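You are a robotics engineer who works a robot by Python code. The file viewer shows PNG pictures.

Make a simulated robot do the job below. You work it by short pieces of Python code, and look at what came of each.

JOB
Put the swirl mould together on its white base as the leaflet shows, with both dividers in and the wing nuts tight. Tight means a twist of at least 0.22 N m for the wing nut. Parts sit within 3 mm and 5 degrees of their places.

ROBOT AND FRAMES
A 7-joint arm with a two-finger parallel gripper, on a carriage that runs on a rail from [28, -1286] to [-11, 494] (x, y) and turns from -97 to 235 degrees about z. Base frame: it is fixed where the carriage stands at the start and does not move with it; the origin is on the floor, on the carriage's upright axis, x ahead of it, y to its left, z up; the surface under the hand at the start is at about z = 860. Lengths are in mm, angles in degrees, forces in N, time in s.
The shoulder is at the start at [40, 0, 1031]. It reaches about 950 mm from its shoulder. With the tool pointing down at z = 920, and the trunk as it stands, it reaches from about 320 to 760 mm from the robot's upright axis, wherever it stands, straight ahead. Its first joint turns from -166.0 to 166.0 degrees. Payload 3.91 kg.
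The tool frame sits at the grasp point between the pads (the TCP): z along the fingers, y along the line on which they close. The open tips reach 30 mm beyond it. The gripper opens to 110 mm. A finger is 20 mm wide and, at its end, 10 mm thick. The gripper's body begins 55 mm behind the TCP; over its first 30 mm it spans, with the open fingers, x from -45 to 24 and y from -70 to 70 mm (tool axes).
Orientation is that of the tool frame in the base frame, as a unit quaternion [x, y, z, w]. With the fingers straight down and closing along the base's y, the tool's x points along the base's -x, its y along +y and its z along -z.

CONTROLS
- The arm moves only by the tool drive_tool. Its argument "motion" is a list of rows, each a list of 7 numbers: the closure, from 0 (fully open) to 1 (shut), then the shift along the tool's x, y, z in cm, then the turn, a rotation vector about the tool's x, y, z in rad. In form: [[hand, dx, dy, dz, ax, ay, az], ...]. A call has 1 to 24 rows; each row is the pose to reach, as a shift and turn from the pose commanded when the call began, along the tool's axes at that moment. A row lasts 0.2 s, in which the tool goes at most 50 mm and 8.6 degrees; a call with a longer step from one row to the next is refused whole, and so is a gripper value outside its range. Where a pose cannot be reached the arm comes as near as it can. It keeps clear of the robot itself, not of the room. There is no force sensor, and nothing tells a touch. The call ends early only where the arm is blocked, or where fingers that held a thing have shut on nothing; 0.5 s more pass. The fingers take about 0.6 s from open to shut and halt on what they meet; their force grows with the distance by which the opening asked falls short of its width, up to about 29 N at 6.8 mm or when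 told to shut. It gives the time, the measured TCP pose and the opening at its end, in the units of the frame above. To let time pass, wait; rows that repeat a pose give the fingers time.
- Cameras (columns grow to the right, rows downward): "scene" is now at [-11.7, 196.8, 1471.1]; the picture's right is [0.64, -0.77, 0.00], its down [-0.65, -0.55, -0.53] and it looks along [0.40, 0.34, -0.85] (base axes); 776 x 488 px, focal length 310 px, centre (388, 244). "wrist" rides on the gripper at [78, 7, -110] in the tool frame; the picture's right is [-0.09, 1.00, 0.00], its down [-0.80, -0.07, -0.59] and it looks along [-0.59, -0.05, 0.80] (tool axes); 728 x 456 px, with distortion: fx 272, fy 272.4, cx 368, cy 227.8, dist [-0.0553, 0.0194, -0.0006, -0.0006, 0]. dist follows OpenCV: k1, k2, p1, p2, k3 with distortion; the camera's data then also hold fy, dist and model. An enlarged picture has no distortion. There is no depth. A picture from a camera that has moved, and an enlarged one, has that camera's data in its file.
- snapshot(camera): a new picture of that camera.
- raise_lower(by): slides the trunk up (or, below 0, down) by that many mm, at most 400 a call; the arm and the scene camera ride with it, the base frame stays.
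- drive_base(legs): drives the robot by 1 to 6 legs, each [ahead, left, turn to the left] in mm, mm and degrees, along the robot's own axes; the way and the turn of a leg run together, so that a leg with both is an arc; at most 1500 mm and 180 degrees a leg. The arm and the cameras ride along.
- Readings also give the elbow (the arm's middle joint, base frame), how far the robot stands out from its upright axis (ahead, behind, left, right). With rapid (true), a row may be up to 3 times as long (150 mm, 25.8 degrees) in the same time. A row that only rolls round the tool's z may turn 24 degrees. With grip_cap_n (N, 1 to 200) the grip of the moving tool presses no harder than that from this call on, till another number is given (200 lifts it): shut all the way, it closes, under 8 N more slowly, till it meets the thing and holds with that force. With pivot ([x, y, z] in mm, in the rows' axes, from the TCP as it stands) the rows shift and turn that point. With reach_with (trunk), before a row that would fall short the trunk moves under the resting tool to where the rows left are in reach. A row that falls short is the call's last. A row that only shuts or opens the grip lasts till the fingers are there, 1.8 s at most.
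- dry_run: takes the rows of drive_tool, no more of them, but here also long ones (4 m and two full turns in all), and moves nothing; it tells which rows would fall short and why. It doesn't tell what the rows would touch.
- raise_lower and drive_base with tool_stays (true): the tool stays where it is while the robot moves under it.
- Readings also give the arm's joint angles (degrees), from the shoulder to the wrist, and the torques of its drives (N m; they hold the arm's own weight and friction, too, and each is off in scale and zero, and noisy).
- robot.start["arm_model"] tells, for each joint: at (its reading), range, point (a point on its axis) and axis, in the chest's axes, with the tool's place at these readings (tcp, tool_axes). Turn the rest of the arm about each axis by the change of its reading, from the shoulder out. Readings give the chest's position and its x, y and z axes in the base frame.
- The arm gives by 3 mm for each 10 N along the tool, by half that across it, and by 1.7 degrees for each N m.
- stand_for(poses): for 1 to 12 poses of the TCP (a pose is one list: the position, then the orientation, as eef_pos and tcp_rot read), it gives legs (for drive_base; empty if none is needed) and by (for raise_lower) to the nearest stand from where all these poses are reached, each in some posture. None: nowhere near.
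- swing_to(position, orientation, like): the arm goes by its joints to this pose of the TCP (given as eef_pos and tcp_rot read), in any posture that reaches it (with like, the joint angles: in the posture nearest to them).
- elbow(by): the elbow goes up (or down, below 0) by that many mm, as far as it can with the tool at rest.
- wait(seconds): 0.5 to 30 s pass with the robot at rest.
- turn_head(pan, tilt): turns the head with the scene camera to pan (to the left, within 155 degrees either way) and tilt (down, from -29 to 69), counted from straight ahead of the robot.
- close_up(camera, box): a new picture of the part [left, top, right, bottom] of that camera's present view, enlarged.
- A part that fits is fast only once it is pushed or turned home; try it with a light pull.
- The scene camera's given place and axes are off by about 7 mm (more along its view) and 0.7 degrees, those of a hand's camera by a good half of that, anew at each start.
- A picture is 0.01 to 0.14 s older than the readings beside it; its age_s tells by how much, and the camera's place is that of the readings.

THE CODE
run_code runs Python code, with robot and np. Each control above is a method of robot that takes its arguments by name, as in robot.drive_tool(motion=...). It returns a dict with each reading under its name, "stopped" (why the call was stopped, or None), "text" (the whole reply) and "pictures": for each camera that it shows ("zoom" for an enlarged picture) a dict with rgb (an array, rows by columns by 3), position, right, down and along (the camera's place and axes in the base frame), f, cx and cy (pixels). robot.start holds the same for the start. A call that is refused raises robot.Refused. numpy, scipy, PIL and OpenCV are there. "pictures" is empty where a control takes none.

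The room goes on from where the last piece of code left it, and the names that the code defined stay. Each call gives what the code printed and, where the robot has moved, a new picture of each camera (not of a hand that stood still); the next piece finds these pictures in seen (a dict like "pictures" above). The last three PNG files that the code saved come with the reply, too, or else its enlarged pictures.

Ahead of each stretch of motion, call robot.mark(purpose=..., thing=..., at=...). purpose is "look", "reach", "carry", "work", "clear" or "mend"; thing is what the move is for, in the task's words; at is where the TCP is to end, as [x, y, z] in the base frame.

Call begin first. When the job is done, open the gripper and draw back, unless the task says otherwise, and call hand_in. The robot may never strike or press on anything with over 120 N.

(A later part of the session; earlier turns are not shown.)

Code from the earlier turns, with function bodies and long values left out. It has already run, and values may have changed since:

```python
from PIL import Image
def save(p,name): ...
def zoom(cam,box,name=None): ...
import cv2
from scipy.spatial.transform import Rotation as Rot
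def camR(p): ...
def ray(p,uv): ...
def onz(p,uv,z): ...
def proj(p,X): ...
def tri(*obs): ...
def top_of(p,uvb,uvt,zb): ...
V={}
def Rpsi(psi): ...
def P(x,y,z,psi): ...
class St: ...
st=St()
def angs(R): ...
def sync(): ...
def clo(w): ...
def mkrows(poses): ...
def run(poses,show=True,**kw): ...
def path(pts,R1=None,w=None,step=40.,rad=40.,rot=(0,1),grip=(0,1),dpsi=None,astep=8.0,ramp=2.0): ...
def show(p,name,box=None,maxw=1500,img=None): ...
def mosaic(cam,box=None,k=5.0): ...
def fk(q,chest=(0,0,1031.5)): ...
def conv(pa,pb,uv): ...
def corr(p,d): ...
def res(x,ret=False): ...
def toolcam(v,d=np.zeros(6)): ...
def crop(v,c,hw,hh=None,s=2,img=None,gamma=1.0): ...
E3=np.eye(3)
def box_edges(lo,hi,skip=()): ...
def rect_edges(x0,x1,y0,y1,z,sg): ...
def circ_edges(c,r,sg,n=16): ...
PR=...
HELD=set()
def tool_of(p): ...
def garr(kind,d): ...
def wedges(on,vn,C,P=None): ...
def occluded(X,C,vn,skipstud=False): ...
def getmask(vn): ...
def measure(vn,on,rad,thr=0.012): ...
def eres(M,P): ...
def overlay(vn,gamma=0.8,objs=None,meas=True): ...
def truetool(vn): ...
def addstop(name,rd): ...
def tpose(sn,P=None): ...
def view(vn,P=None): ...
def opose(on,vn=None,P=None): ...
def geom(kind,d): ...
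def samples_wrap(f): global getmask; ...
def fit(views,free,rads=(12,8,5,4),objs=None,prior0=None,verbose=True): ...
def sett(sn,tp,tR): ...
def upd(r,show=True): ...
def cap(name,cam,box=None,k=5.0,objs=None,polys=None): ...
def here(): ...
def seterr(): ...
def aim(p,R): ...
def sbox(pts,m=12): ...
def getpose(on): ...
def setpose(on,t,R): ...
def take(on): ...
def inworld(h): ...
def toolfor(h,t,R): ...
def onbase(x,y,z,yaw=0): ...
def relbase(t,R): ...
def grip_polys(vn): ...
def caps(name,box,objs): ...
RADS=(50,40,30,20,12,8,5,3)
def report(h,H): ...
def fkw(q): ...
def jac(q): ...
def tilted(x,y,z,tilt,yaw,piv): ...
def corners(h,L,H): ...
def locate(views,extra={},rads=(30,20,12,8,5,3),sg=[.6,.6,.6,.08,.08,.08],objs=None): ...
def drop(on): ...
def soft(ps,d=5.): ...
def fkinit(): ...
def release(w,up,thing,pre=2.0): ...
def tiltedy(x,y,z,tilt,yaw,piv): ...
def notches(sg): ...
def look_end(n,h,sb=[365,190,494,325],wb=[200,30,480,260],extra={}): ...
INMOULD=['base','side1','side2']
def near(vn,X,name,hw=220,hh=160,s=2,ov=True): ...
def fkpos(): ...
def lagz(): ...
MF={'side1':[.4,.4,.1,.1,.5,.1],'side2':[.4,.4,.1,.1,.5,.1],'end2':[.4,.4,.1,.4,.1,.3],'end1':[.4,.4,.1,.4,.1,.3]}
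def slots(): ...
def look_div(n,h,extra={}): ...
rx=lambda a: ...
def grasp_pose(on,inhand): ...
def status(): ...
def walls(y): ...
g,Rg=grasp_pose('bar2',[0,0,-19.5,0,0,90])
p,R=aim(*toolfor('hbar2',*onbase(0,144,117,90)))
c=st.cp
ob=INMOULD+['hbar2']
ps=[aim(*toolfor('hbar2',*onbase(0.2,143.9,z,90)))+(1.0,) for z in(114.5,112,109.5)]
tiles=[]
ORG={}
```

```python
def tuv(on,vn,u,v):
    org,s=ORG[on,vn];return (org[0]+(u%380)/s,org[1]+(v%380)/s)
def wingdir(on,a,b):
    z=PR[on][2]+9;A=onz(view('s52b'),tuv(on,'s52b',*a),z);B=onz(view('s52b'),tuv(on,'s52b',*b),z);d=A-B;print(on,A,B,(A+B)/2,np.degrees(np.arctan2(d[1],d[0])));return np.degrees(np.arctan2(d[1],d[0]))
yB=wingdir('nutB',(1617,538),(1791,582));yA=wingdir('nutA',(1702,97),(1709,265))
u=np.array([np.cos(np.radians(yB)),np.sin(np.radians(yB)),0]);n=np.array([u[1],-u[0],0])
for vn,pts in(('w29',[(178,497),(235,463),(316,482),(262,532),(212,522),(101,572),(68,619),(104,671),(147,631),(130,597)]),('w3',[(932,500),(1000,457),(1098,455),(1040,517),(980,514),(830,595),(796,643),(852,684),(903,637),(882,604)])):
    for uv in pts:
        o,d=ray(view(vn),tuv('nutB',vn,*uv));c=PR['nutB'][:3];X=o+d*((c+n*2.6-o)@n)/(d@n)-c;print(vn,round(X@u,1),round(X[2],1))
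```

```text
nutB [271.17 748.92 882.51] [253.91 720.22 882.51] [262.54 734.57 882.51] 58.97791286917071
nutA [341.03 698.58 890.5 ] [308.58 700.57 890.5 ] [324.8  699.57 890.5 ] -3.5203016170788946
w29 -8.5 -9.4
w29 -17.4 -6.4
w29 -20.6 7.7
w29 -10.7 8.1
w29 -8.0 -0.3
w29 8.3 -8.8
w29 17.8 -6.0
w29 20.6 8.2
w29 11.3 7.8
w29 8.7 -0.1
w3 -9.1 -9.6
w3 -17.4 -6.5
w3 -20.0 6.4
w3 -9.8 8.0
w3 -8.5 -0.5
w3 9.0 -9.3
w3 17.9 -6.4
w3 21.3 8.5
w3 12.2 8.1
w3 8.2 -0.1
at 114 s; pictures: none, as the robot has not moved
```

```python
geom1=geom
def geom(kind,d):
    if kind=='nut':
        R,r,H,T,xo,zt,xi,xl,zl=d
        e=[x for x in circ_edges(np.zeros(3),R,1,32) if abs(x[0][1])>3.6]+circ_edges(np.zeros(3),r,-1)
        for x in circ_edges(np.array([0,0,-H]),R,1,32): e.append((x[0],x[1],x[2],-E3[2],-1.))
        A,B=np.array([0,0,-1.]),np.array([0,0,-H+1]);e+=[(A,B,E3[0]*0,E3[0]*0,R),(B,A,E3[0]*0,E3[0]*0,R)]
        bx=[((-6.6,-6.6,-H),(6.6,6.6,0)),((-8.6,-3.8,-H),(8.6,3.8,0)),((-3.8,-8.6,-H),(3.8,8.6,0))]
        for s in(-1,1):
            Q=np.array([(s*9.2,0,-9.4),(s*xl,0,zl),(s*xo,0,zt),(s*xi,0,zt),(s*8.2,0,0.5)])
            N=[np.array([(b-a)[2],0,-(b-a)[0]])*s/np.linalg.norm(b-a) for a,b in zip(Q[:-1],Q[1:])]
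            for i in range(4):
                for sy in(-1,1): e.append((Q[i]+sy*T/2*E3[1],Q[i+1]+sy*T/2*E3[1],N[i],sy*E3[1],0.))
                if i<3: e.append((Q[i+1]-T/2*E3[1],Q[i+1]+T/2*E3[1],N[i],N[i+1],0.))
            for a,b,z0,z1 in((8,18,-6.4,1),(11,19.5,0,8)): bx.append(((min(s*a,s*b),-T/2,z0),(max(s*a,s*b),T/2,z1)))
        return e,bx
    return geom1(kind,d)
PR['D.nut']=np.array([8.98,4.2,14.5,6,21,8.3,11.3,18,-6.4]);PR['nutA'][5]=yA;PR['nutB'][5]=yB
fit(['w28','w29','w35','w36','s52b'],{'D.nut':[.1,.1,1,1,1,1,1,1,1],'nutA':[.5,.5,.5,2,2,3],'nutB':[.5,.5,.5,1,1,3],'v.s52b':[.5,.5,.5,.05,.05,.05]},objs=['nutA','nutB'],rads=(8,6,4,3),prior0={'v.s52b':PR['v.s2']})
near('w29',PR['nutA'][:3]*.5+PR['nutB'][:3]*.5,'b.png',400,250,1.5)
drop('bar2');INMOULD.append('bar2');MF['bar2']=MF['bar1']
release(31,42,'second clamp bar',2)
PR['nutA'][3:5]=0;PR['nutB'][3:5]=0
g,Rg=grasp_pose('nutA',[0,0,-18.8,0,0,0]);print(g,angs(Rg))
st.ep=np.array([1.2,-1.8,0.8]);st.eR=Rot.from_rotvec([-0.05,0.5,0.1],degrees=True)
p,R=aim(g+[0,0,27],Rg)
robot.mark(purpose='reach',thing='first wing nut',at=[float(x) for x in g])
run(path([(360,450,1038),(p[0],p[1],985),p],R,w=34,rad=40,rot=(0.0,0.85),step=46,ramp=1.5))
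cap('w53','wrist',[240,40,560,275],objs=['nutA','nutB'])
caps('s53',[230,305,359,386],['nutA','nutB'])
locate(['w53','s53'],{'nutA':[.3,.3,.3,2,2,2],'nutB':[.3,.3,.3,.5,.5,2]},rads=RADS)
show(V['w53'],'a.png',img=overlay('w53'),maxw=1500)
```

```text
D.nut [ 8.98  4.22 13.91  5.66 20.64  8.14 11.16 18.06 -7.56] +- [0.03 0.03 0.09 0.07 0.06 0.07 0.08 0.16 0.26]
nutA [326.24 700.31 881.45   0.25  -0.35  -4.31] +- [0.11 0.07 0.16 0.25 0.26 0.16]
nutB [263.37 735.36 873.48  -0.05   0.12  59.67] +- [0.13 0.08 0.14 0.26 0.28 0.34]
v.s52b [-0.38  0.14  0.33 -0.   -0.01 -0.01] +- [0.4  0.4  0.47 0.04 0.03 0.04]
{'w28': (175, 178, 0.41), 'w29': (174, 178, 0.29), 'w35': (172, 175, 0.23), 'w36': (173, 177, 0.32), 's52b': (170, 171, 0.2)}
n64 t 115.3 stopped None read [ 365.3  395.5 1034. ] [-0.12 -1.15 -0.12] w 31.5 | cmd [ 365.61  398.05 1033.91] err [-0.31 -2.55  0.09] [-0.17  0.28  0.31]
   q [-7.1, -2.7, -18.1, 127.4, -0.9, 54.0, -9.8] tau [-0.04, -6.68, 1.19, -6.54, 0.08, 0.03, -0.14] chest [-10.0, 460.6, 1032.3]
[326.24 700.31 900.25] [-0.    0.   -4.31]
n65 t 117.6 stopped None read [321.9 699.7 925.4] [-0.01 -0.23 -4.24] w 34.5 | cmd [325.04 702.11 926.45] err [-3.14 -2.41 -1.05] [-0.06  0.27  0.17]
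   q [-31.1, 13.8, 8.6, 128.6, -3.7, 37.5, 47.0] tau [0.42, -12.19, 1.15, -4.92, 0.1, 0.02, -0.15] chest [-10.2, 460.6, 1032.3]
t.n65 [-0.27  0.29 -0.54  0.03 -0.04  0.  ] +- [0.22 0.21 0.3  0.08 0.08 0.07]
v.s53 [-0.35  0.12  0.36 -0.   -0.01 -0.  ] +- [0.4  0.4  0.47 0.04 0.04 0.05]
nutA [326.29 700.25 881.44  -0.18   0.51  -4.52] +- [0.22 0.2  0.26 0.38 0.4  0.25]
nutB [263.44 735.34 873.46   0.17   0.09  59.46] +- [0.21 0.2  0.26 0.34 0.26 0.18]
{'w53': (184, 190, 0.44), 's53': (159, 159, 0.24)}
fit-fk [-0.64  0.28  0.42 -0.03  0.04  0.02]
err now [-3.41 -2.13 -1.59] [-0.03  0.23  0.17]
a.png scale 0.8955 box None full (1215, 1675, 3)
at 118 s; pictures: scene, wrist, b.png, a.png
```

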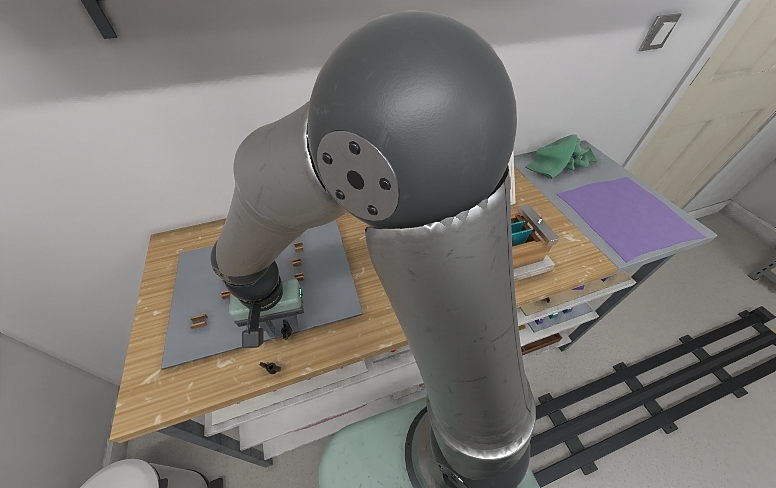

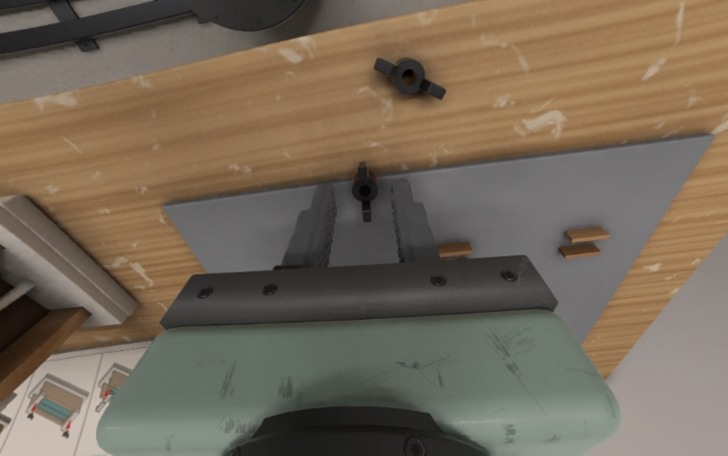

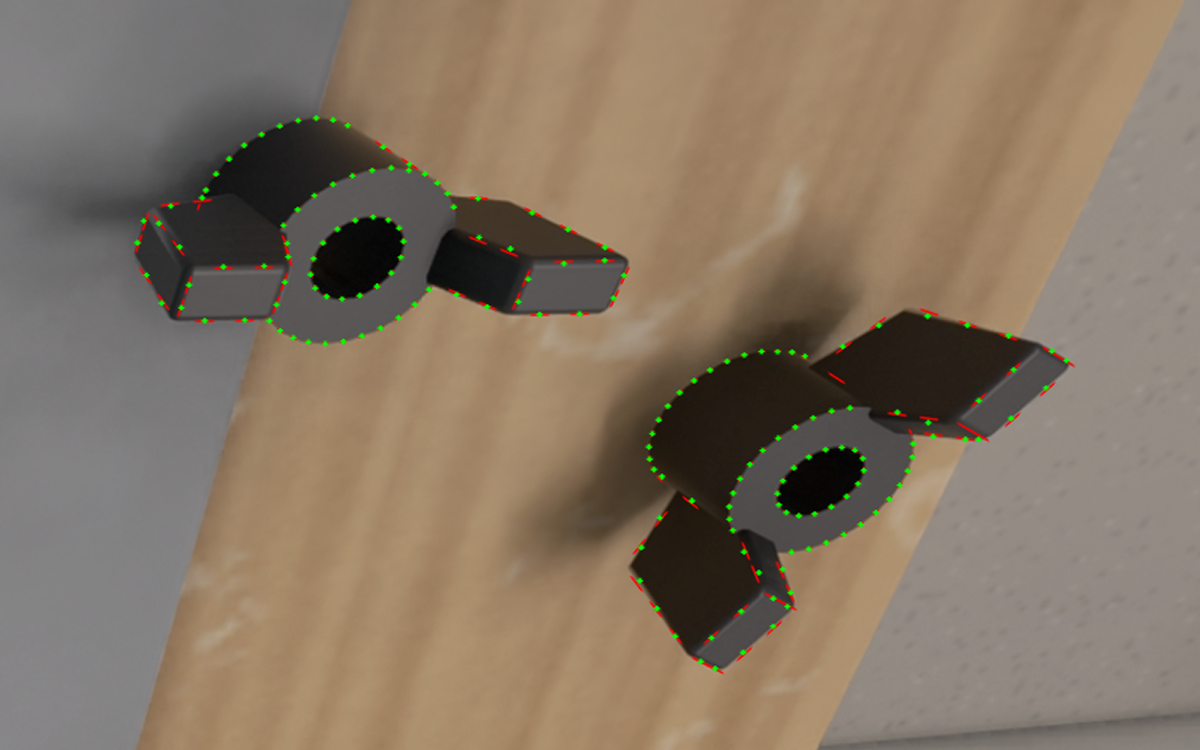

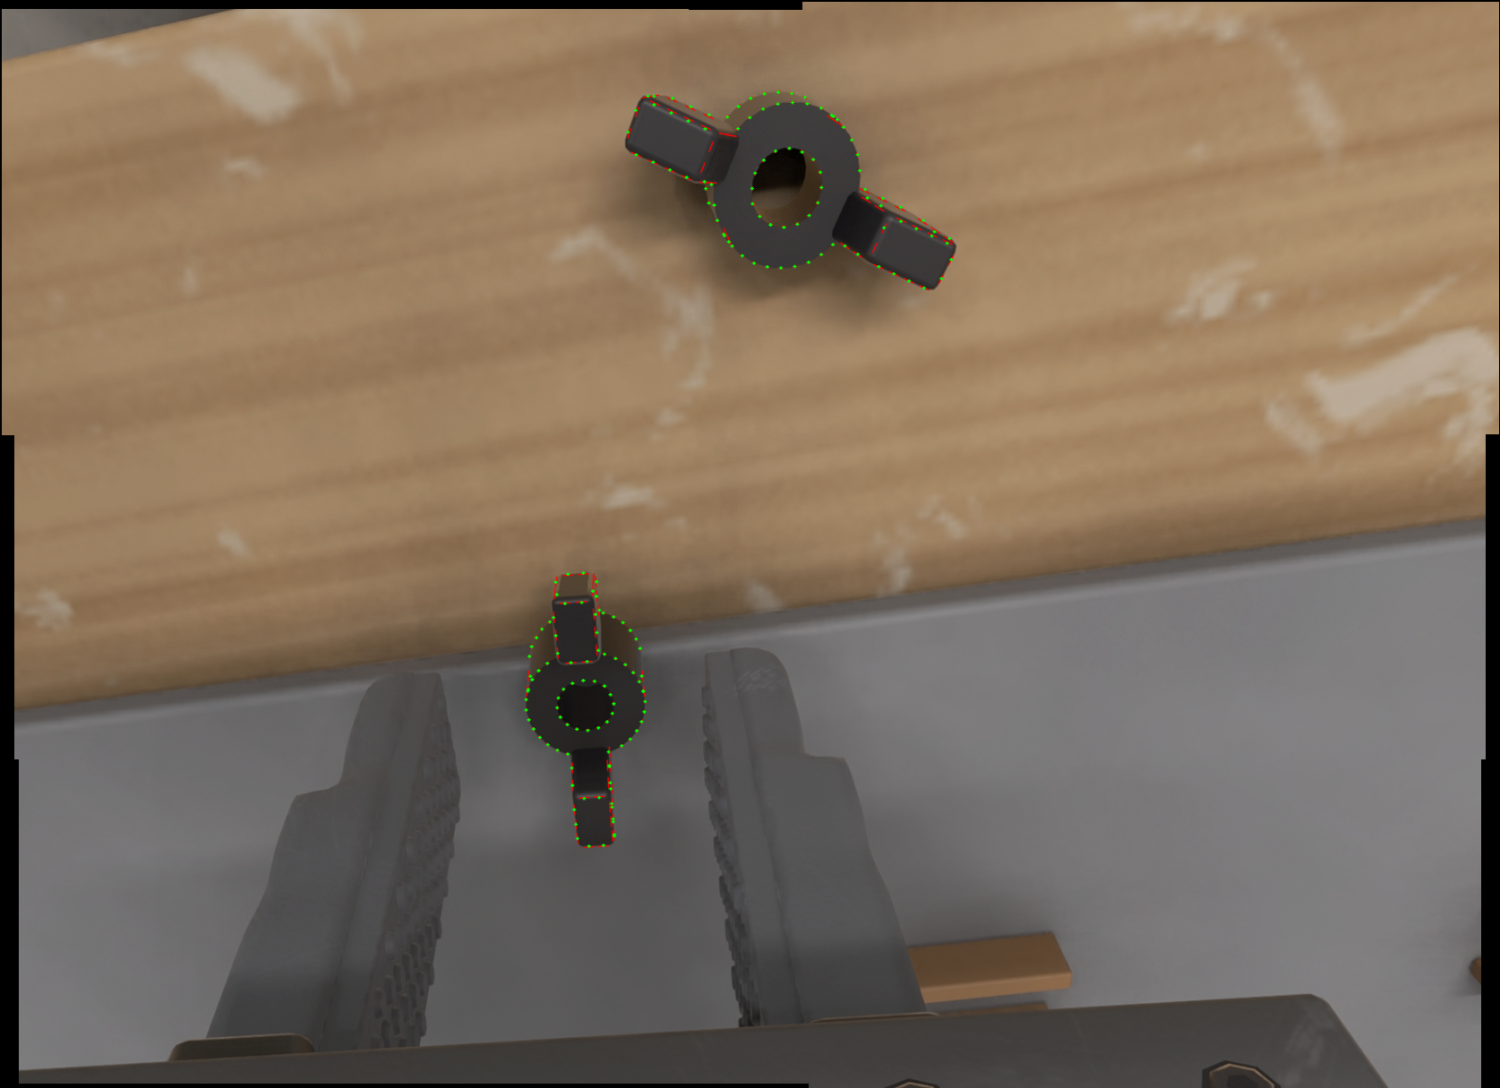

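```python
PR['nutA'][3:5]=0;PR['nutB'][3:5]=0
g,Rg=grasp_pose('nutA',[0,0,-19.0,0,0,0])
st.ep=np.array([-2.7,-1.7,-1.2])
p,R=aim(g+[0,0,3],Rg)
run(soft(path([p],R,step=14,rot=(0,0.6),w=26),3))
cap('w54','wrist',[290,60,500,265],objs=['nutA','nutB'])
locate(['w54'],{},rads=RADS);print('off',here()[0]-g)
p,R=aim(g,Rg)
run([(p,R,clo(22)),(p,R,1.0)])
cap('w55','wrist',[290,60,500,265],objs=['nutA','nutB'])
caps('s55',[230,305,359,386],['nutA','nutB'])
locate(['w55','s55'],{'nutA':[1,1,.3,1,1,2]},rads=RADS);take('nutA')
show(V['w55'],'a.png',img=overlay('w55'),maxw=1500)
```

```text
n66 t 118.8 stopped None read [327.4 698.8 905. ] [ 0.12  0.22 -4.7 ] w 25.3 | cmd [328.99 701.95 904.64] err [-1.59 -3.15  0.36] [ 0.1   0.46 -0.01]
   q [-30.7, 16.9, 8.2, 128.5, -3.7, 34.9, 46.8] tau [-0.28, -11.78, 1.36, -4.42, -0.01, 0.02, -0.11] chest [-10.2, 460.6, 1032.3]
t.n66 [ 0.15  0.45 -0.08  0.03  0.02 -0.06] +- [0.05 0.05 0.13 0.08 0.08 0.04]
{'w54': (162, 167, 0.53)}
fit-fk [-0.26  0.26  0.5  -0.02 -0.04  0.08]
err now [-1.43 -2.69  0.29] [ 0.12  0.47 -0.07]
off [ 1.27 -0.99  4.49]
n67 t 119.5 stopped None read [326.6 699.9 898.9] [ 0.11 -0.23 -4.36] w 16.8 | cmd [327.72 702.94 900.15] err [-1.12 -3.04 -1.25] [0.23 0.24 0.08]
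   q [-31.3, 17.4, 8.0, 129.0, -4.5, 33.7, 47.4] tau [0.14, -12.46, 1.57, -4.87, 0.0, 0.1, -0.19] chest [-10.2, 460.6, 1032.3]
t.n67 [-0.25  0.14  0.61 -0.05  0.05  0.01] +- [0.08 0.11 0.3  0.08 0.08 0.07]
v.s55 [-0.32  0.16  0.37 -0.   -0.   -0.01] +- [0.4  0.4  0.47 0.03 0.04 0.05]
nutA [325.77 700.02 881.44   0.2    0.62  -4.51] +- [0.19 0.12 0.27 0.46 0.33 0.23]
{'w55': (146, 153, 0.72), 's55': (88, 88, 0.24)}
fit-fk [ 0.19  0.49  0.48  0.03 -0.07  0.01]
err now [-1.37 -2.91 -0.64] [0.18 0.29 0.09]
hnutA [ -0.63  -0.08 -18.07   0.09   0.82  -0.16]
a.png scale 1 box None full (1049, 1092, 3)
at 120 s; pictures: scene, wrist, a.png
```

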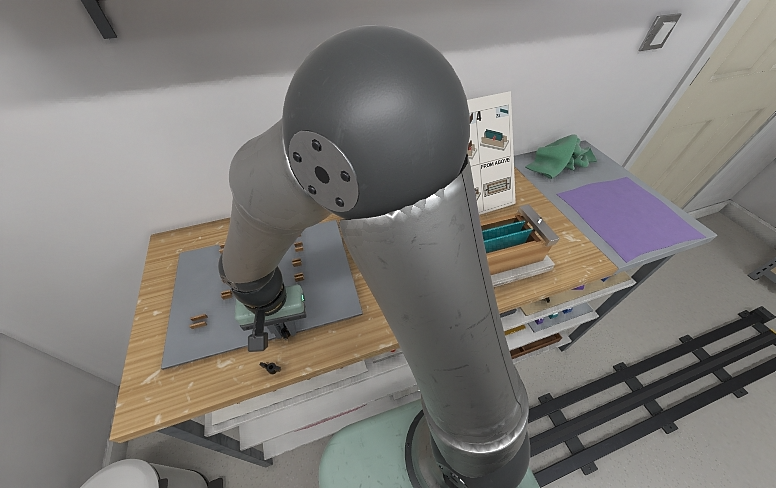

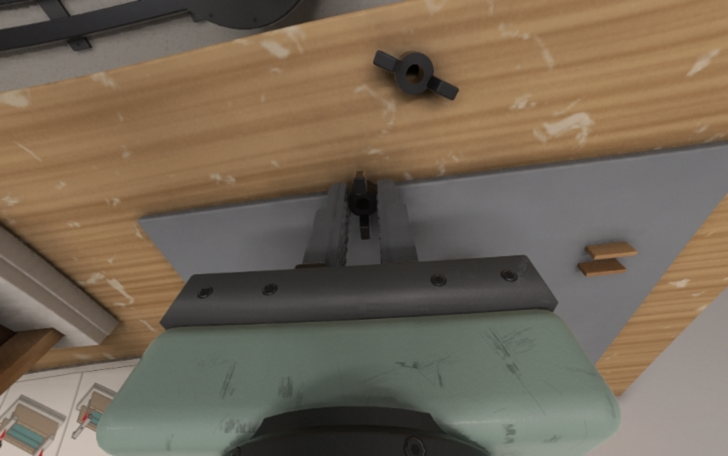

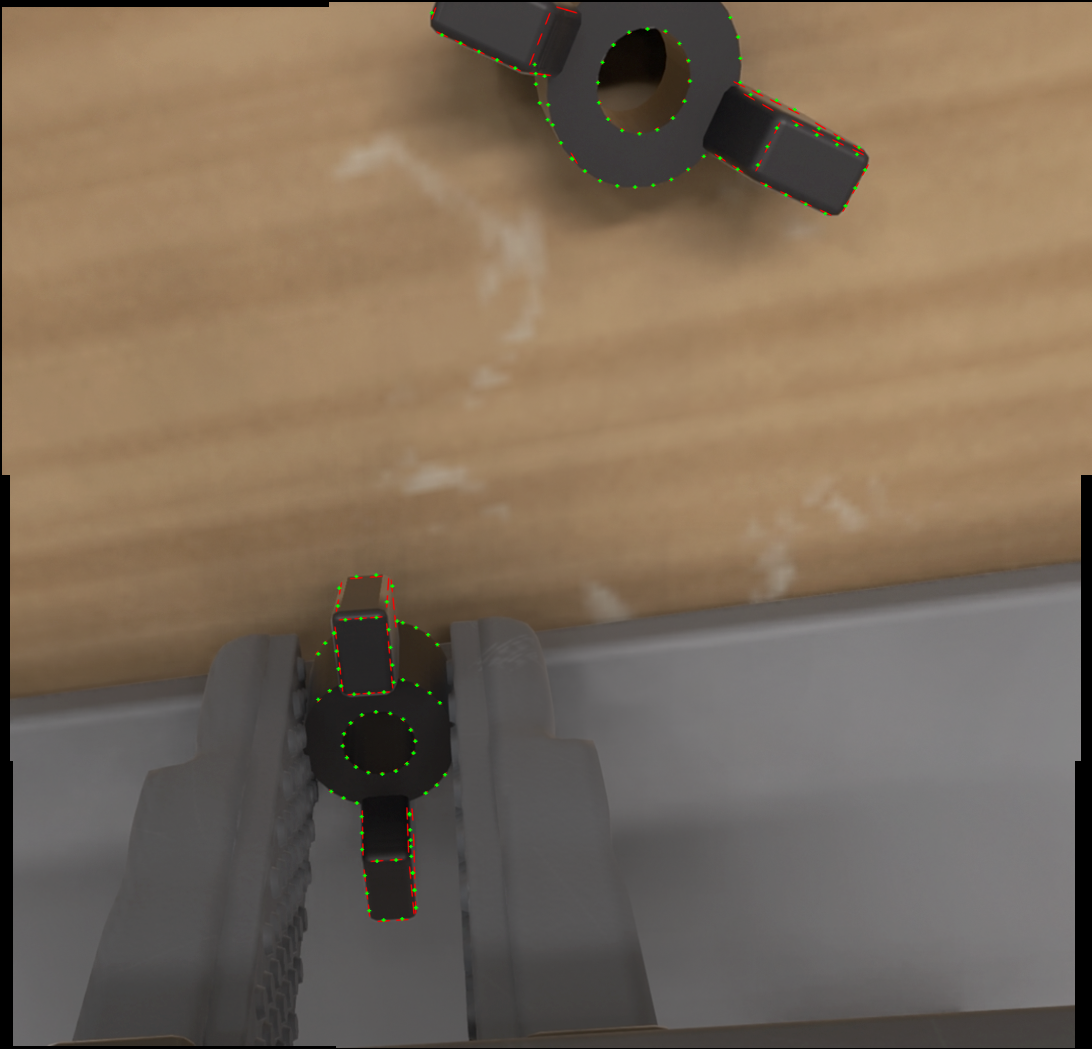

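```python
PR['hnutA'][3:5]=[0,0.3]
st.ep=np.array([1.0,-2.3,0.0]);st.eR=Rot.from_rotvec([0.05,0.5,0.0],degrees=True)
p,R=aim(*toolfor('hnutA',*onbase(0,144,121,153)))
c=st.cp
ps=soft(path([(c[0],c[1],985),(355,480,1052),(p[0],p[1],1052),p],R,rad=25,rot=(0.04,0.93),step=40,ramp=1.5,dpsi=157,astep=8.4))
print(len(ps));assert all(a[2]>1030 or a[1]<405 or a[1]>470 for a,b,_ in ps)
robot.mark(purpose='carry',thing='first wing nut',at=[367,396,1016])
run(ps);print(st.r.get("joints allow a turn about the tool's z of"))
ob=INMOULD+['hnutA']
cap('w56','wrist',[230,40,620,275],objs=ob)
caps('s56',[365,205,494,320],ob)
locate(['w56','s56'],dict({k:MF[k] for k in('side1','side2','end2','bar2','div1','div2')},hnutA=[.3,.1,.3,.3,1,1]),rads=RADS);report('hnutA',14)
show(V['w56'],'a.png',img=overlay('w56'),maxw=1500);show(V['s56'],'b.png',img=overlay('s56'))
```

```text
22
n68 t 124.3 stopped None read [ 366.9  397.3 1024.5] [  0.08  -0.14 152.82] w 16.8 | cmd [ 366.14  398.54 1024.64] err [ 0.76 -1.24 -0.14] [-0.    0.09 -0.17]
   q [-3.1, -1.1, -14.1, 127.5, -0.3, 53.6, -163.2] tau [0.42, -7.57, 0.76, -6.64, -0.02, -0.08, -0.18] chest [-10.2, 460.6, 1032.3]
[330.0, 0.0]
t.n68 [ 0.7  -0.09 -1.2  -0.01  0.11  0.04] +- [0.16 0.16 0.23 0.06 0.07 0.05]
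v.s56 [-0.33  0.01  0.35  0.01 -0.01 -0.02] +- [0.38 0.38 0.46 0.03 0.03 0.04]
side1 [411.59 251.61 960.7   -0.02  -0.91  -0.19] +- [0.18 0.18 0.1  0.09 0.44 0.08]
side2 [323.49 252.24 960.92  -0.08  -0.31 179.86] +- [0.17 0.18 0.09 0.08 0.4  0.07]
end2 [367.8  371.74 960.81   0.36  -0.18  89.39] +- [0.15 0.16 0.1  0.05 0.1  0.12]
bar2 [367.39 395.3  972.9    0.13   0.55  89.98] +- [0.14 0.16 0.26 0.26 0.23 0.1 ]
div1 [381.01 252.02 970.91  -0.07  -0.48  -0.26] +- [0.16 0.2  0.21 0.16 0.02 0.08]
div2 [353.77 252.   970.79  -0.01  -0.    -0.18] +- [0.16 0.22 0.25 0.18 0.02 0.08]
hnutA [ -0.71  -0.06 -17.95   0.1    0.36   0.43] +- [0.11 0.04 0.18 0.25 0.36 0.21]
{'w56': (321, 343, 0.52), 's56': (258, 259, 0.35)}
fit-fk [ 1.1   0.17  0.41  0.03 -0.11  0.11]
err now [ 1.46 -1.33 -1.34] [-0.01  0.2  -0.13]
top [  0.62 144.9  119.78  -0.18  -0.31 153.46] bottom [  0.69 144.85 105.78]
a.png scale 0.736 box None full (1224, 2038, 3)
b.png scale 1 box None full (690, 775, 3)
at 124 s; pictures: scene, wrist, a.png, b.png
```

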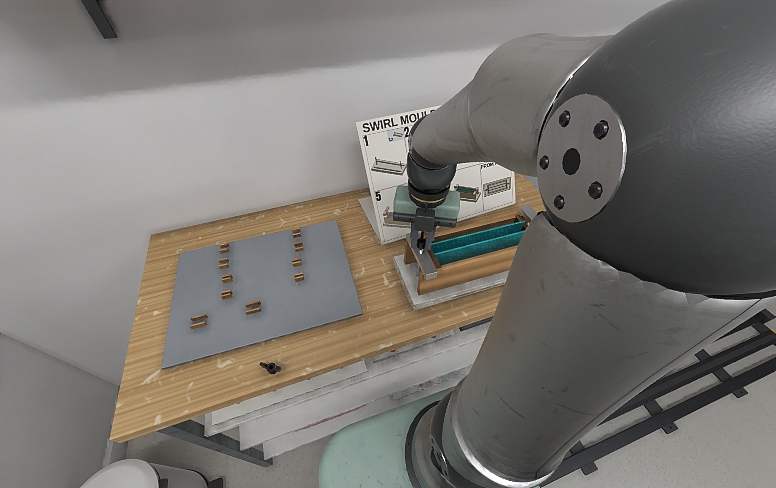

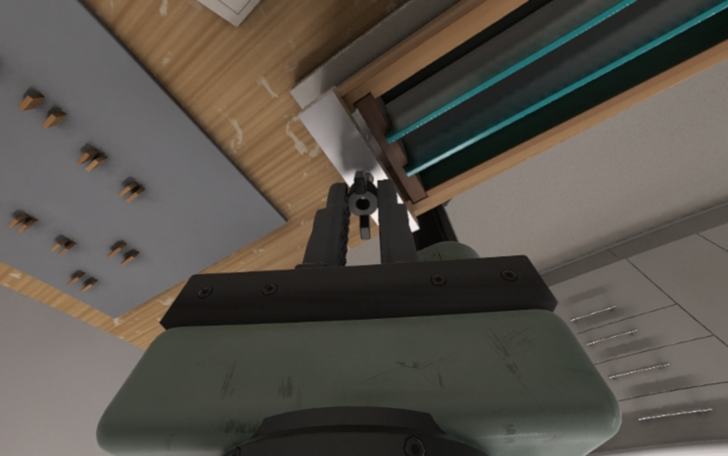

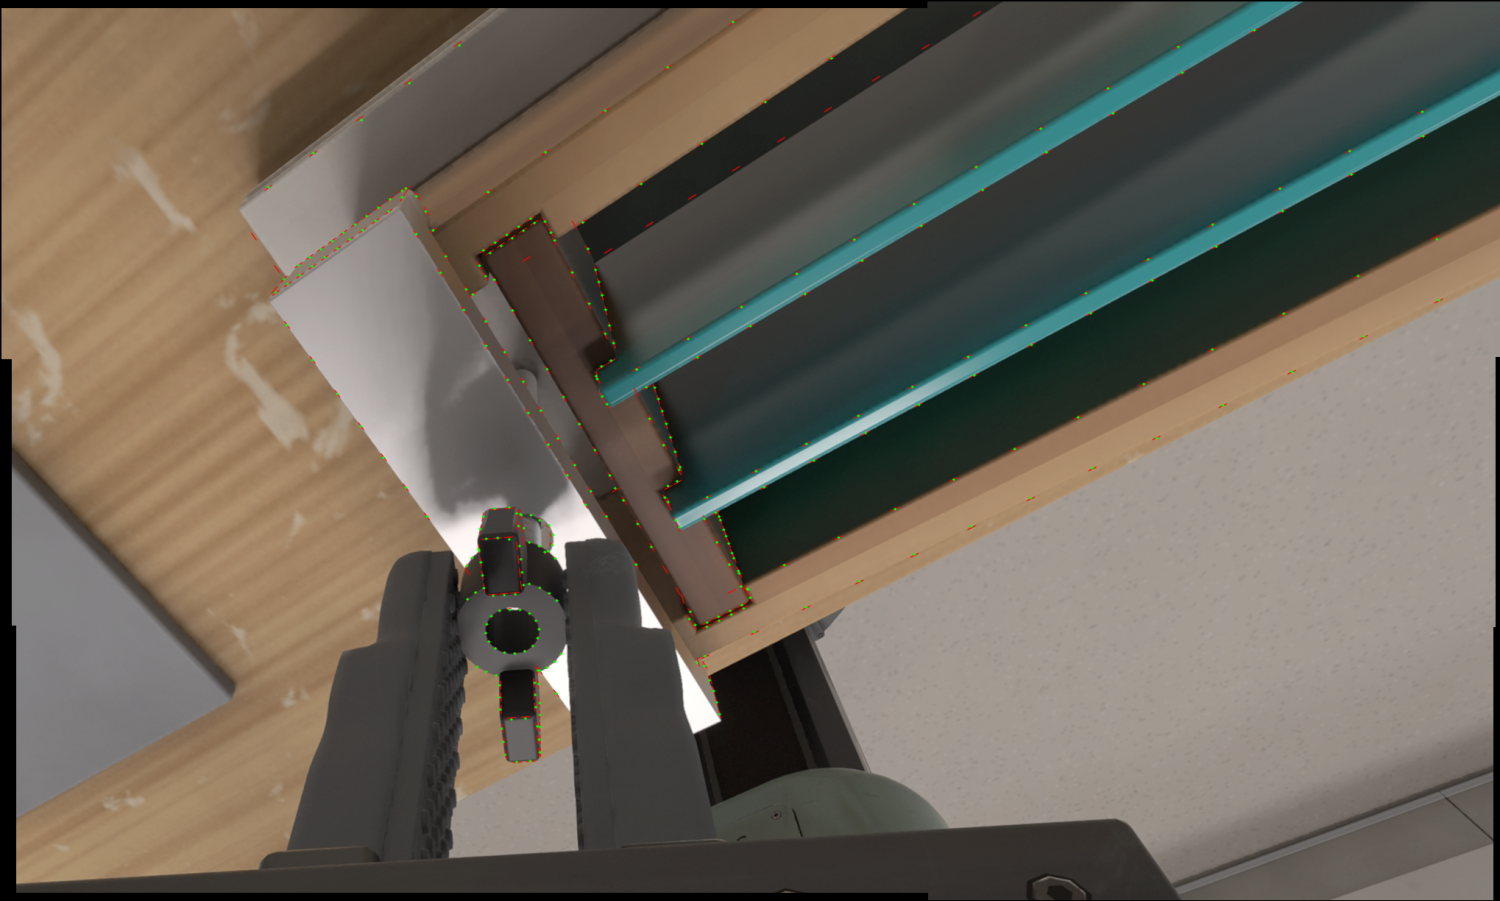

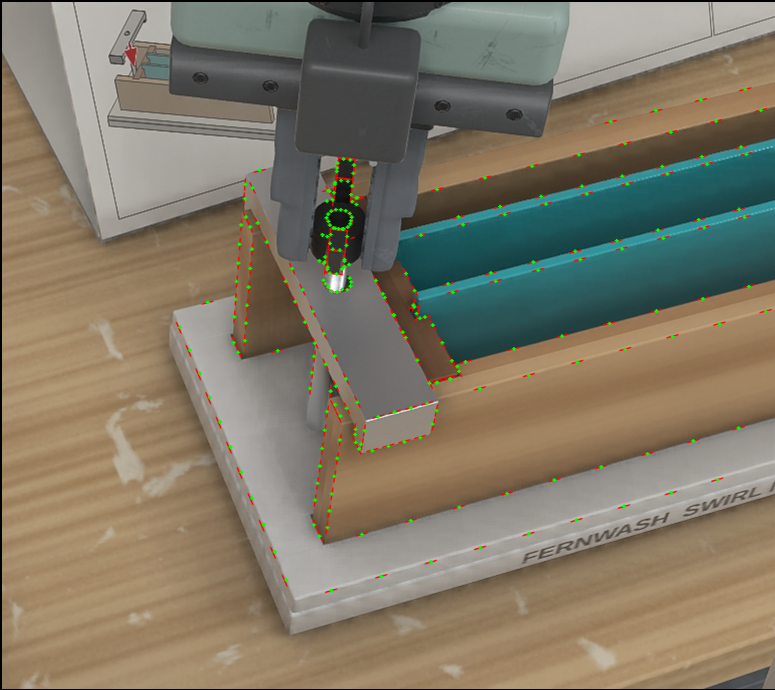

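```python
def look_nut(n,h,sb=[365,205,494,320],wb=[200,40,560,275],free=[.3,.1,.5,.3,1,3],rads=(30,20,12,8,5,3),v=False):
    ob=INMOULD+[h];cap('w%s'%n,'wrist',wb,objs=ob);vs=['w%s'%n]
    if sb: caps('s%s'%n,sb,ob);vs.append('s%s'%n)
    locate(vs,{h:free},rads=rads)
    if h in HELD: report(h,14)
    else: print(h,relbase(*getpose(h)))
c=st.cp.copy();R=Rot.from_rotvec([0.1,0.2,0],degrees=True)*st.cR
run([(c+[-0.8,-0.7,-2.5],R,1.0),(c+[-0.8,-0.7,-4.7],R,1.0)])
look_nut(57,'hnutA',free=[.05,.02,.05,.1,.1,.1])
near('s57',onbase(0,144,100)[0],'b.png',80,70,4,False)
```

```text
n69 t 125.1 stopped None read [ 366.   394.9 1019.9] [  0.13   0.56 152.93] w 16.8 | cmd [ 365.34  397.84 1019.94] err [ 0.66 -2.94 -0.04] [-0.05  0.59 -0.06]
   q [-3.0, -0.4, -14.3, 127.5, 0.0, 53.4, -163.7] tau [-0.7, -7.62, 0.93, -6.71, -0.04, 0.13, -0.08] chest [-10.1, 460.6, 1032.3]
t.n69 [ 1.58  0.93 -0.61  0.05 -0.03 -0.08] +- [0.07 0.07 0.13 0.06 0.06 0.03]
v.s57 [-0.29  0.04  0.38  0.01 -0.01 -0.02] +- [0.37 0.37 0.45 0.03 0.03 0.04]
hnutA [ -0.71  -0.06 -17.94   0.12   0.37   0.46] +- [0.04 0.02 0.05 0.1  0.1  0.09]
{'w57': (303, 320, 0.51), 's57': (251, 252, 0.37)}
fit-fk [ 0.67 -0.15  0.47 -0.03 -0.01  0.08]
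err now [ 2.24 -2.01 -0.65] [ 0.    0.56 -0.14]
top [  0.43 143.55 115.78  -0.09   0.26 153.48] bottom [  0.37 143.53 101.78]
at 125 s; pictures: scene, wrist, b.png
```

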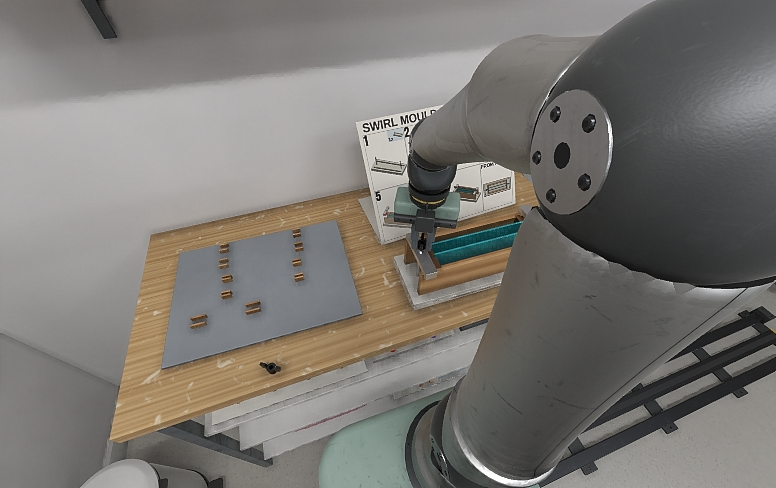

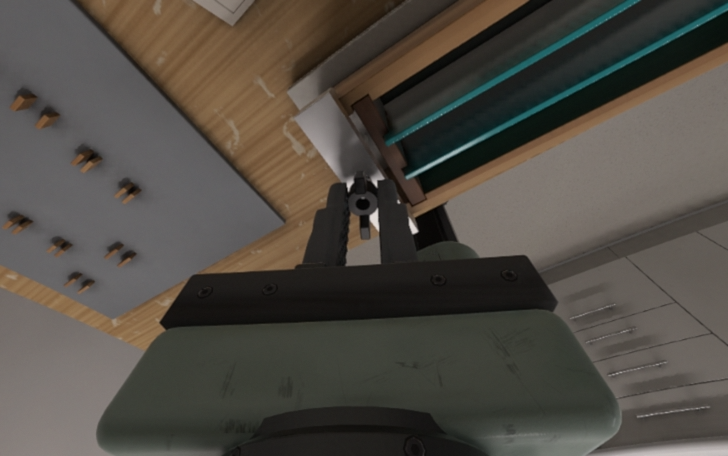

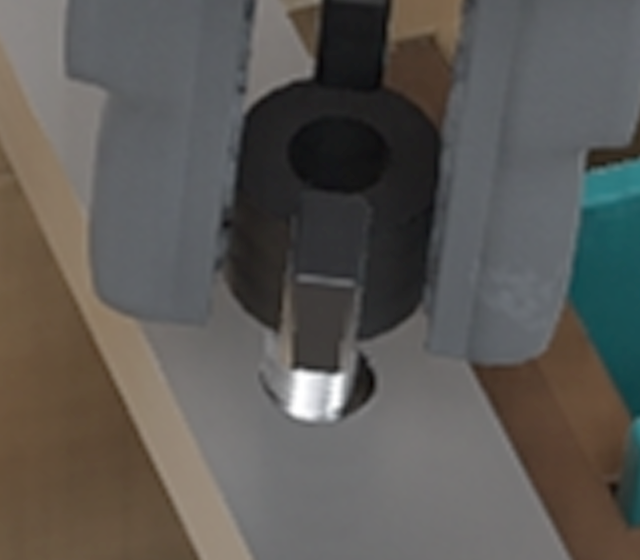

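```python
c=st.cp.copy();R=st.cR
run([(c+[-0.4,0.4,-1.3],R,1.0),(c+[-0.4,0.4,-3.0],R,1.0),(c+[-0.4,0.4,-4.8],R,1.0)])
look_nut(58,'hnutA',free=[.2,.05,.2,.3,1,1])
near('s58',onbase(0,144,100)[0],'b.png',80,70,4,False)
```

```text
n70 t 125.9 stopped None read [ 365.4  395.1 1016.9] [  0.19   0.31 153.04] w 16.8 | cmd [ 364.94  398.24 1015.14] err [ 0.46 -3.14  1.76] [0.01 0.34 0.05]
   q [-2.9, -0.3, -14.3, 127.9, 0.1, 52.7, -164.1] tau [0.85, -5.95, 0.12, -4.8, -0.33, 0.05, -0.13] chest [-10.3, 460.7, 1032.4]
t.n70 [ 1.34  0.43 -0.39  0.02  0.   -0.09] +- [0.07 0.07 0.14 0.06 0.06 0.03]
v.s58 [-0.28  0.02  0.37  0.01 -0.01 -0.02] +- [0.37 0.37 0.45 0.03 0.03 0.04]
hnutA [ -0.73  -0.06 -17.89   0.19   0.54   0.44] +- [0.08 0.03 0.13 0.25 0.34 0.21]
{'w58': (299, 316, 0.54), 's58': (249, 250, 0.34)}
fit-fk [ 0.15 -0.19  0.43 -0.02 -0.02 -0.05]
err now [ 1.8  -2.71  1.38] [ 0.02  0.34 -0.04]
top [ -0.33 143.25 113.06  -0.21  -0.08 153.57] bottom [ -0.31 143.2   99.06]
at 126 s; pictures: scene, wrist, b.png
```

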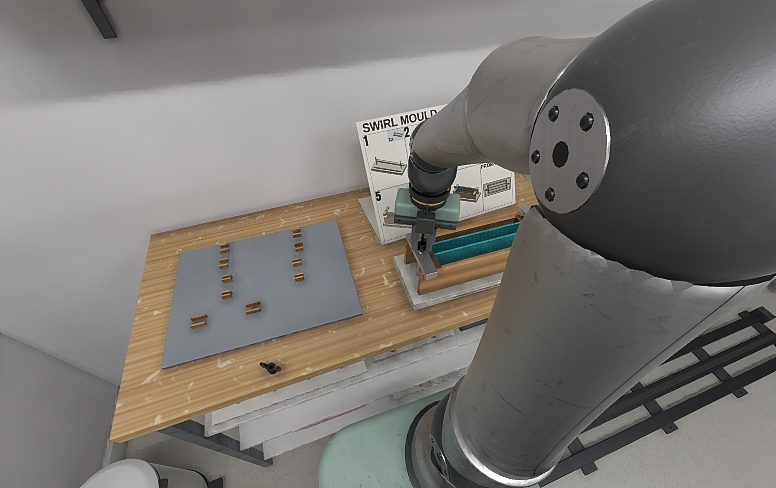

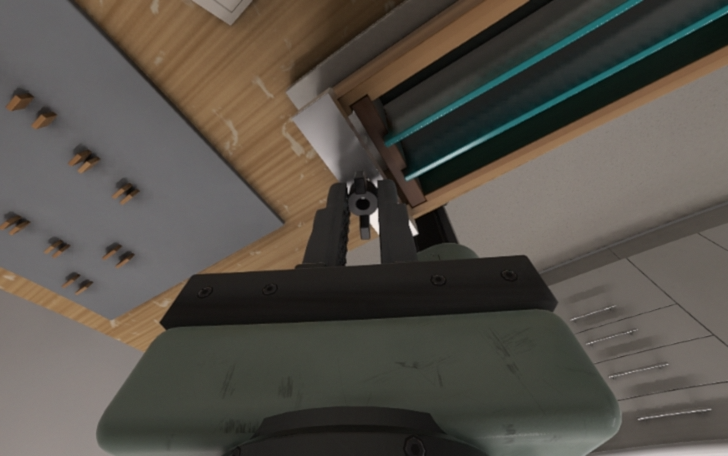

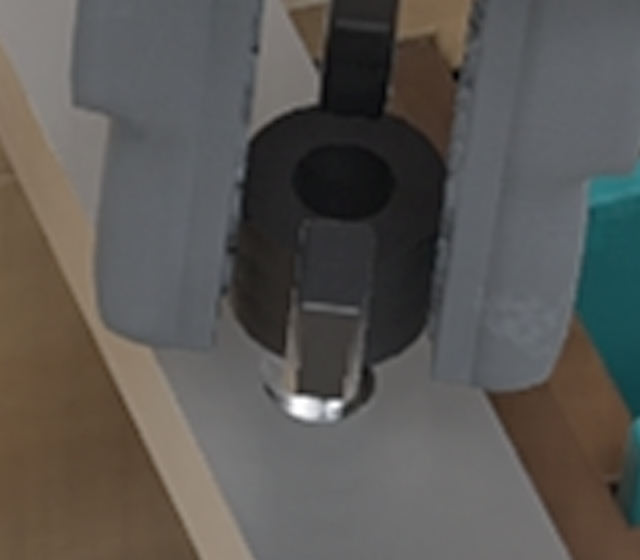

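```python
c=st.cp.copy();R=st.cR
run([(c+[0.35,0.8,0.4],R,1.0)])
look_nut(59,'hnutA',free=[.2,.05,.2,.3,1,1])
near('s59',onbase(0,144,100)[0],'b.png',80,70,4,False)
near('w22',onbase(0,144,93)[0],'a.png',110,90,4,False)
```

```text
n71 t 126.4 stopped None read [ 365.9  396.2 1015.9] [  0.19   0.31 152.93] w 16.8 | cmd [ 365.29  399.04 1015.54] err [ 0.61 -2.84  0.36] [ 0.01  0.34 -0.06]
   q [-2.9, -0.3, -14.3, 128.1, 0.1, 52.5, -163.8] tau [-0.52, -6.92, 0.74, -5.2, -0.29, 0.47, -0.08] chest [-10.1, 460.6, 1032.2]
t.n71 [ 0.95 -0.25 -0.47  0.03 -0.01 -0.08] +- [0.07 0.07 0.13 0.06 0.06 0.03]
v.s59 [-0.32  0.04  0.38  0.01 -0.01 -0.02] +- [0.37 0.37 0.45 0.03 0.03 0.04]
hnutA [ -0.77  -0.06 -17.84   0.27   0.37   0.51] +- [0.08 0.03 0.13 0.24 0.34 0.19]
{'w59': (300, 318, 0.52), 's59': (243, 244, 0.35)}
fit-fk [ 0.91  0.1   0.42 -0.01 -0.03  0.15]
err now [ 1.56 -3.09 -0.11] [ 0.04  0.33 -0.14]
top [ -0.18 143.65 112.02  -0.18   0.09 153.54] bottom [ -0.2  143.6   98.02]
at 126 s; pictures: scene, wrist, b.png, a.png
```

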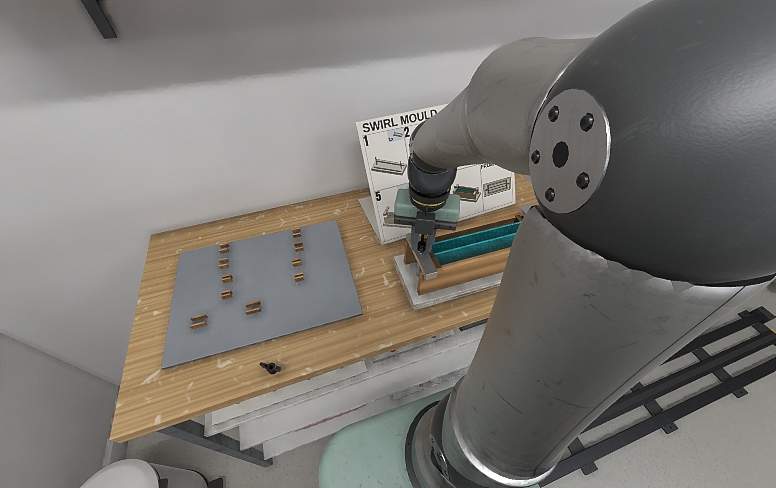

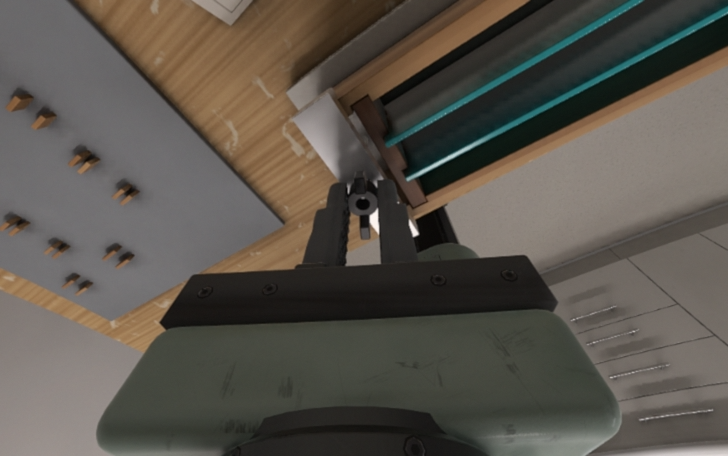

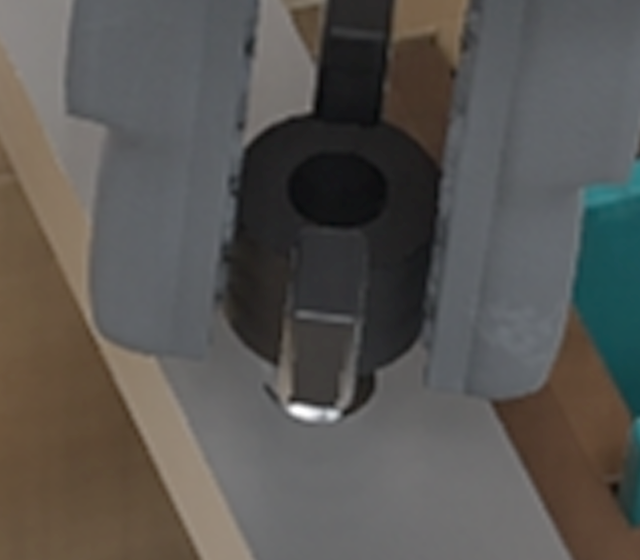

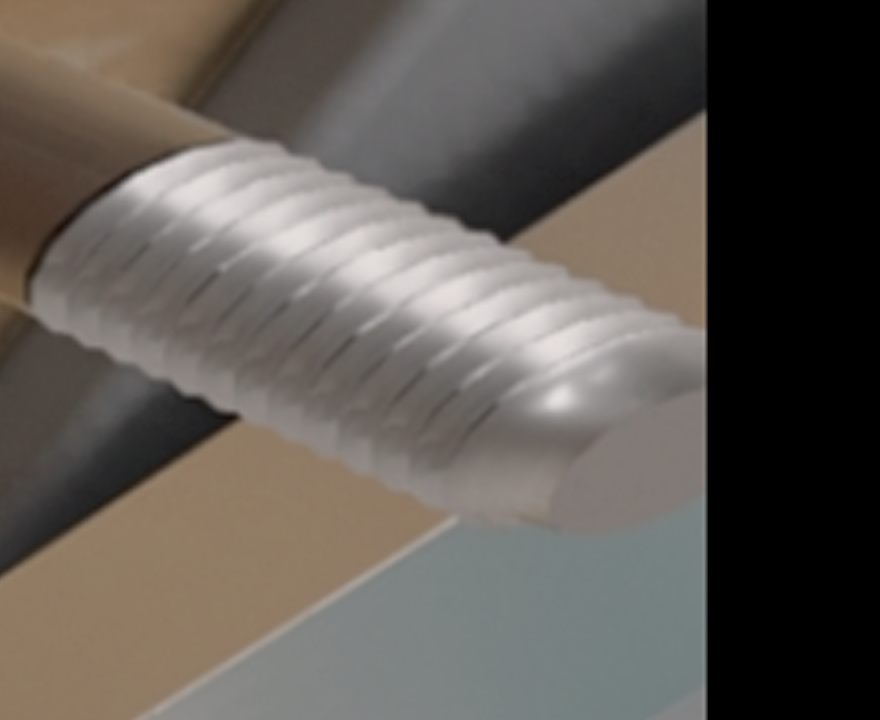

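```python
rz=lambda a:Rot.from_euler('z',a,degrees=True)
def screw(deg,dz,off=(0,0),stepd=8.4,press=0.,g=1.0,shift=(0,0)):
    """roll about the tool's z (positive = clockwise from above) round the point off (hand frame G) while sinking by dz"""
    n=int(np.ceil(abs(deg)/stepd));o=np.array([-off[0],off[1],0.]);c=st.cp+st.cR.apply(o)+[shift[0],shift[1],0];out=[]
    for i in range(1,n+1):
        R=st.cR*rz(deg*i/n);out.append((c-R.apply(o)-[0,0,press+dz*i/n],R,g))
    return out
robot.mark(purpose='work',thing='first wing nut',at=[367,396,1005])
run(screw(165,0.7,PR['hnutA'][:2],press=1.5,shift=(0.1,0.1)))
look_nut(60,'hnutA')
near('s60',onbase(0,144,100)[0],'b.png',80,70,4,False);show(V['w60'],'a.png',img=overlay('w60'),maxw=1200)
```

```text
n72 t 130.8 stopped None read [ 368.5  395.5 1013.4] [  0.26   0.32 -11.93] w 16.8 | cmd [ 366.87  398.74 1013.34] err [ 1.63 -3.24  0.06] [0.08 0.35 0.08]
   q [-2.0, 0.3, -13.5, 128.0, 0.4, 52.2, 0.6] tau [-0.07, -7.91, 0.82, -6.24, 0.11, 0.0, -0.1] chest [-10.2, 460.6, 1032.3]
t.n72 [-0.08  0.3  -0.2   0.09  0.14  0.06] +- [0.07 0.06 0.15 0.05 0.05 0.04]
v.s60 [-0.32 -0.03  0.34  0.01 -0.01 -0.02] +- [0.38 0.37 0.46 0.03 0.03 0.04]
hnutA [ -0.76  -0.03 -17.9    0.22   0.87  -0.28] +- [0.18 0.05 0.3  0.25 0.31 0.24]
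{'w60': (301, 311, 0.79), 's60': (185, 186, 0.34)}
fit-fk [ 0.89  0.02  1.15 -0.01 -0.03  0.11]
err now [ 1.55 -2.93 -0.14] [0.17 0.49 0.14]
top [ -0.13 143.97 109.74   0.74   1.27 -11.99] bottom [ -0.44 144.15  95.74]
a.png scale 0.6369 box None full (1215, 1884, 3)
at 131 s; pictures: scene, wrist, b.png, a.png
```

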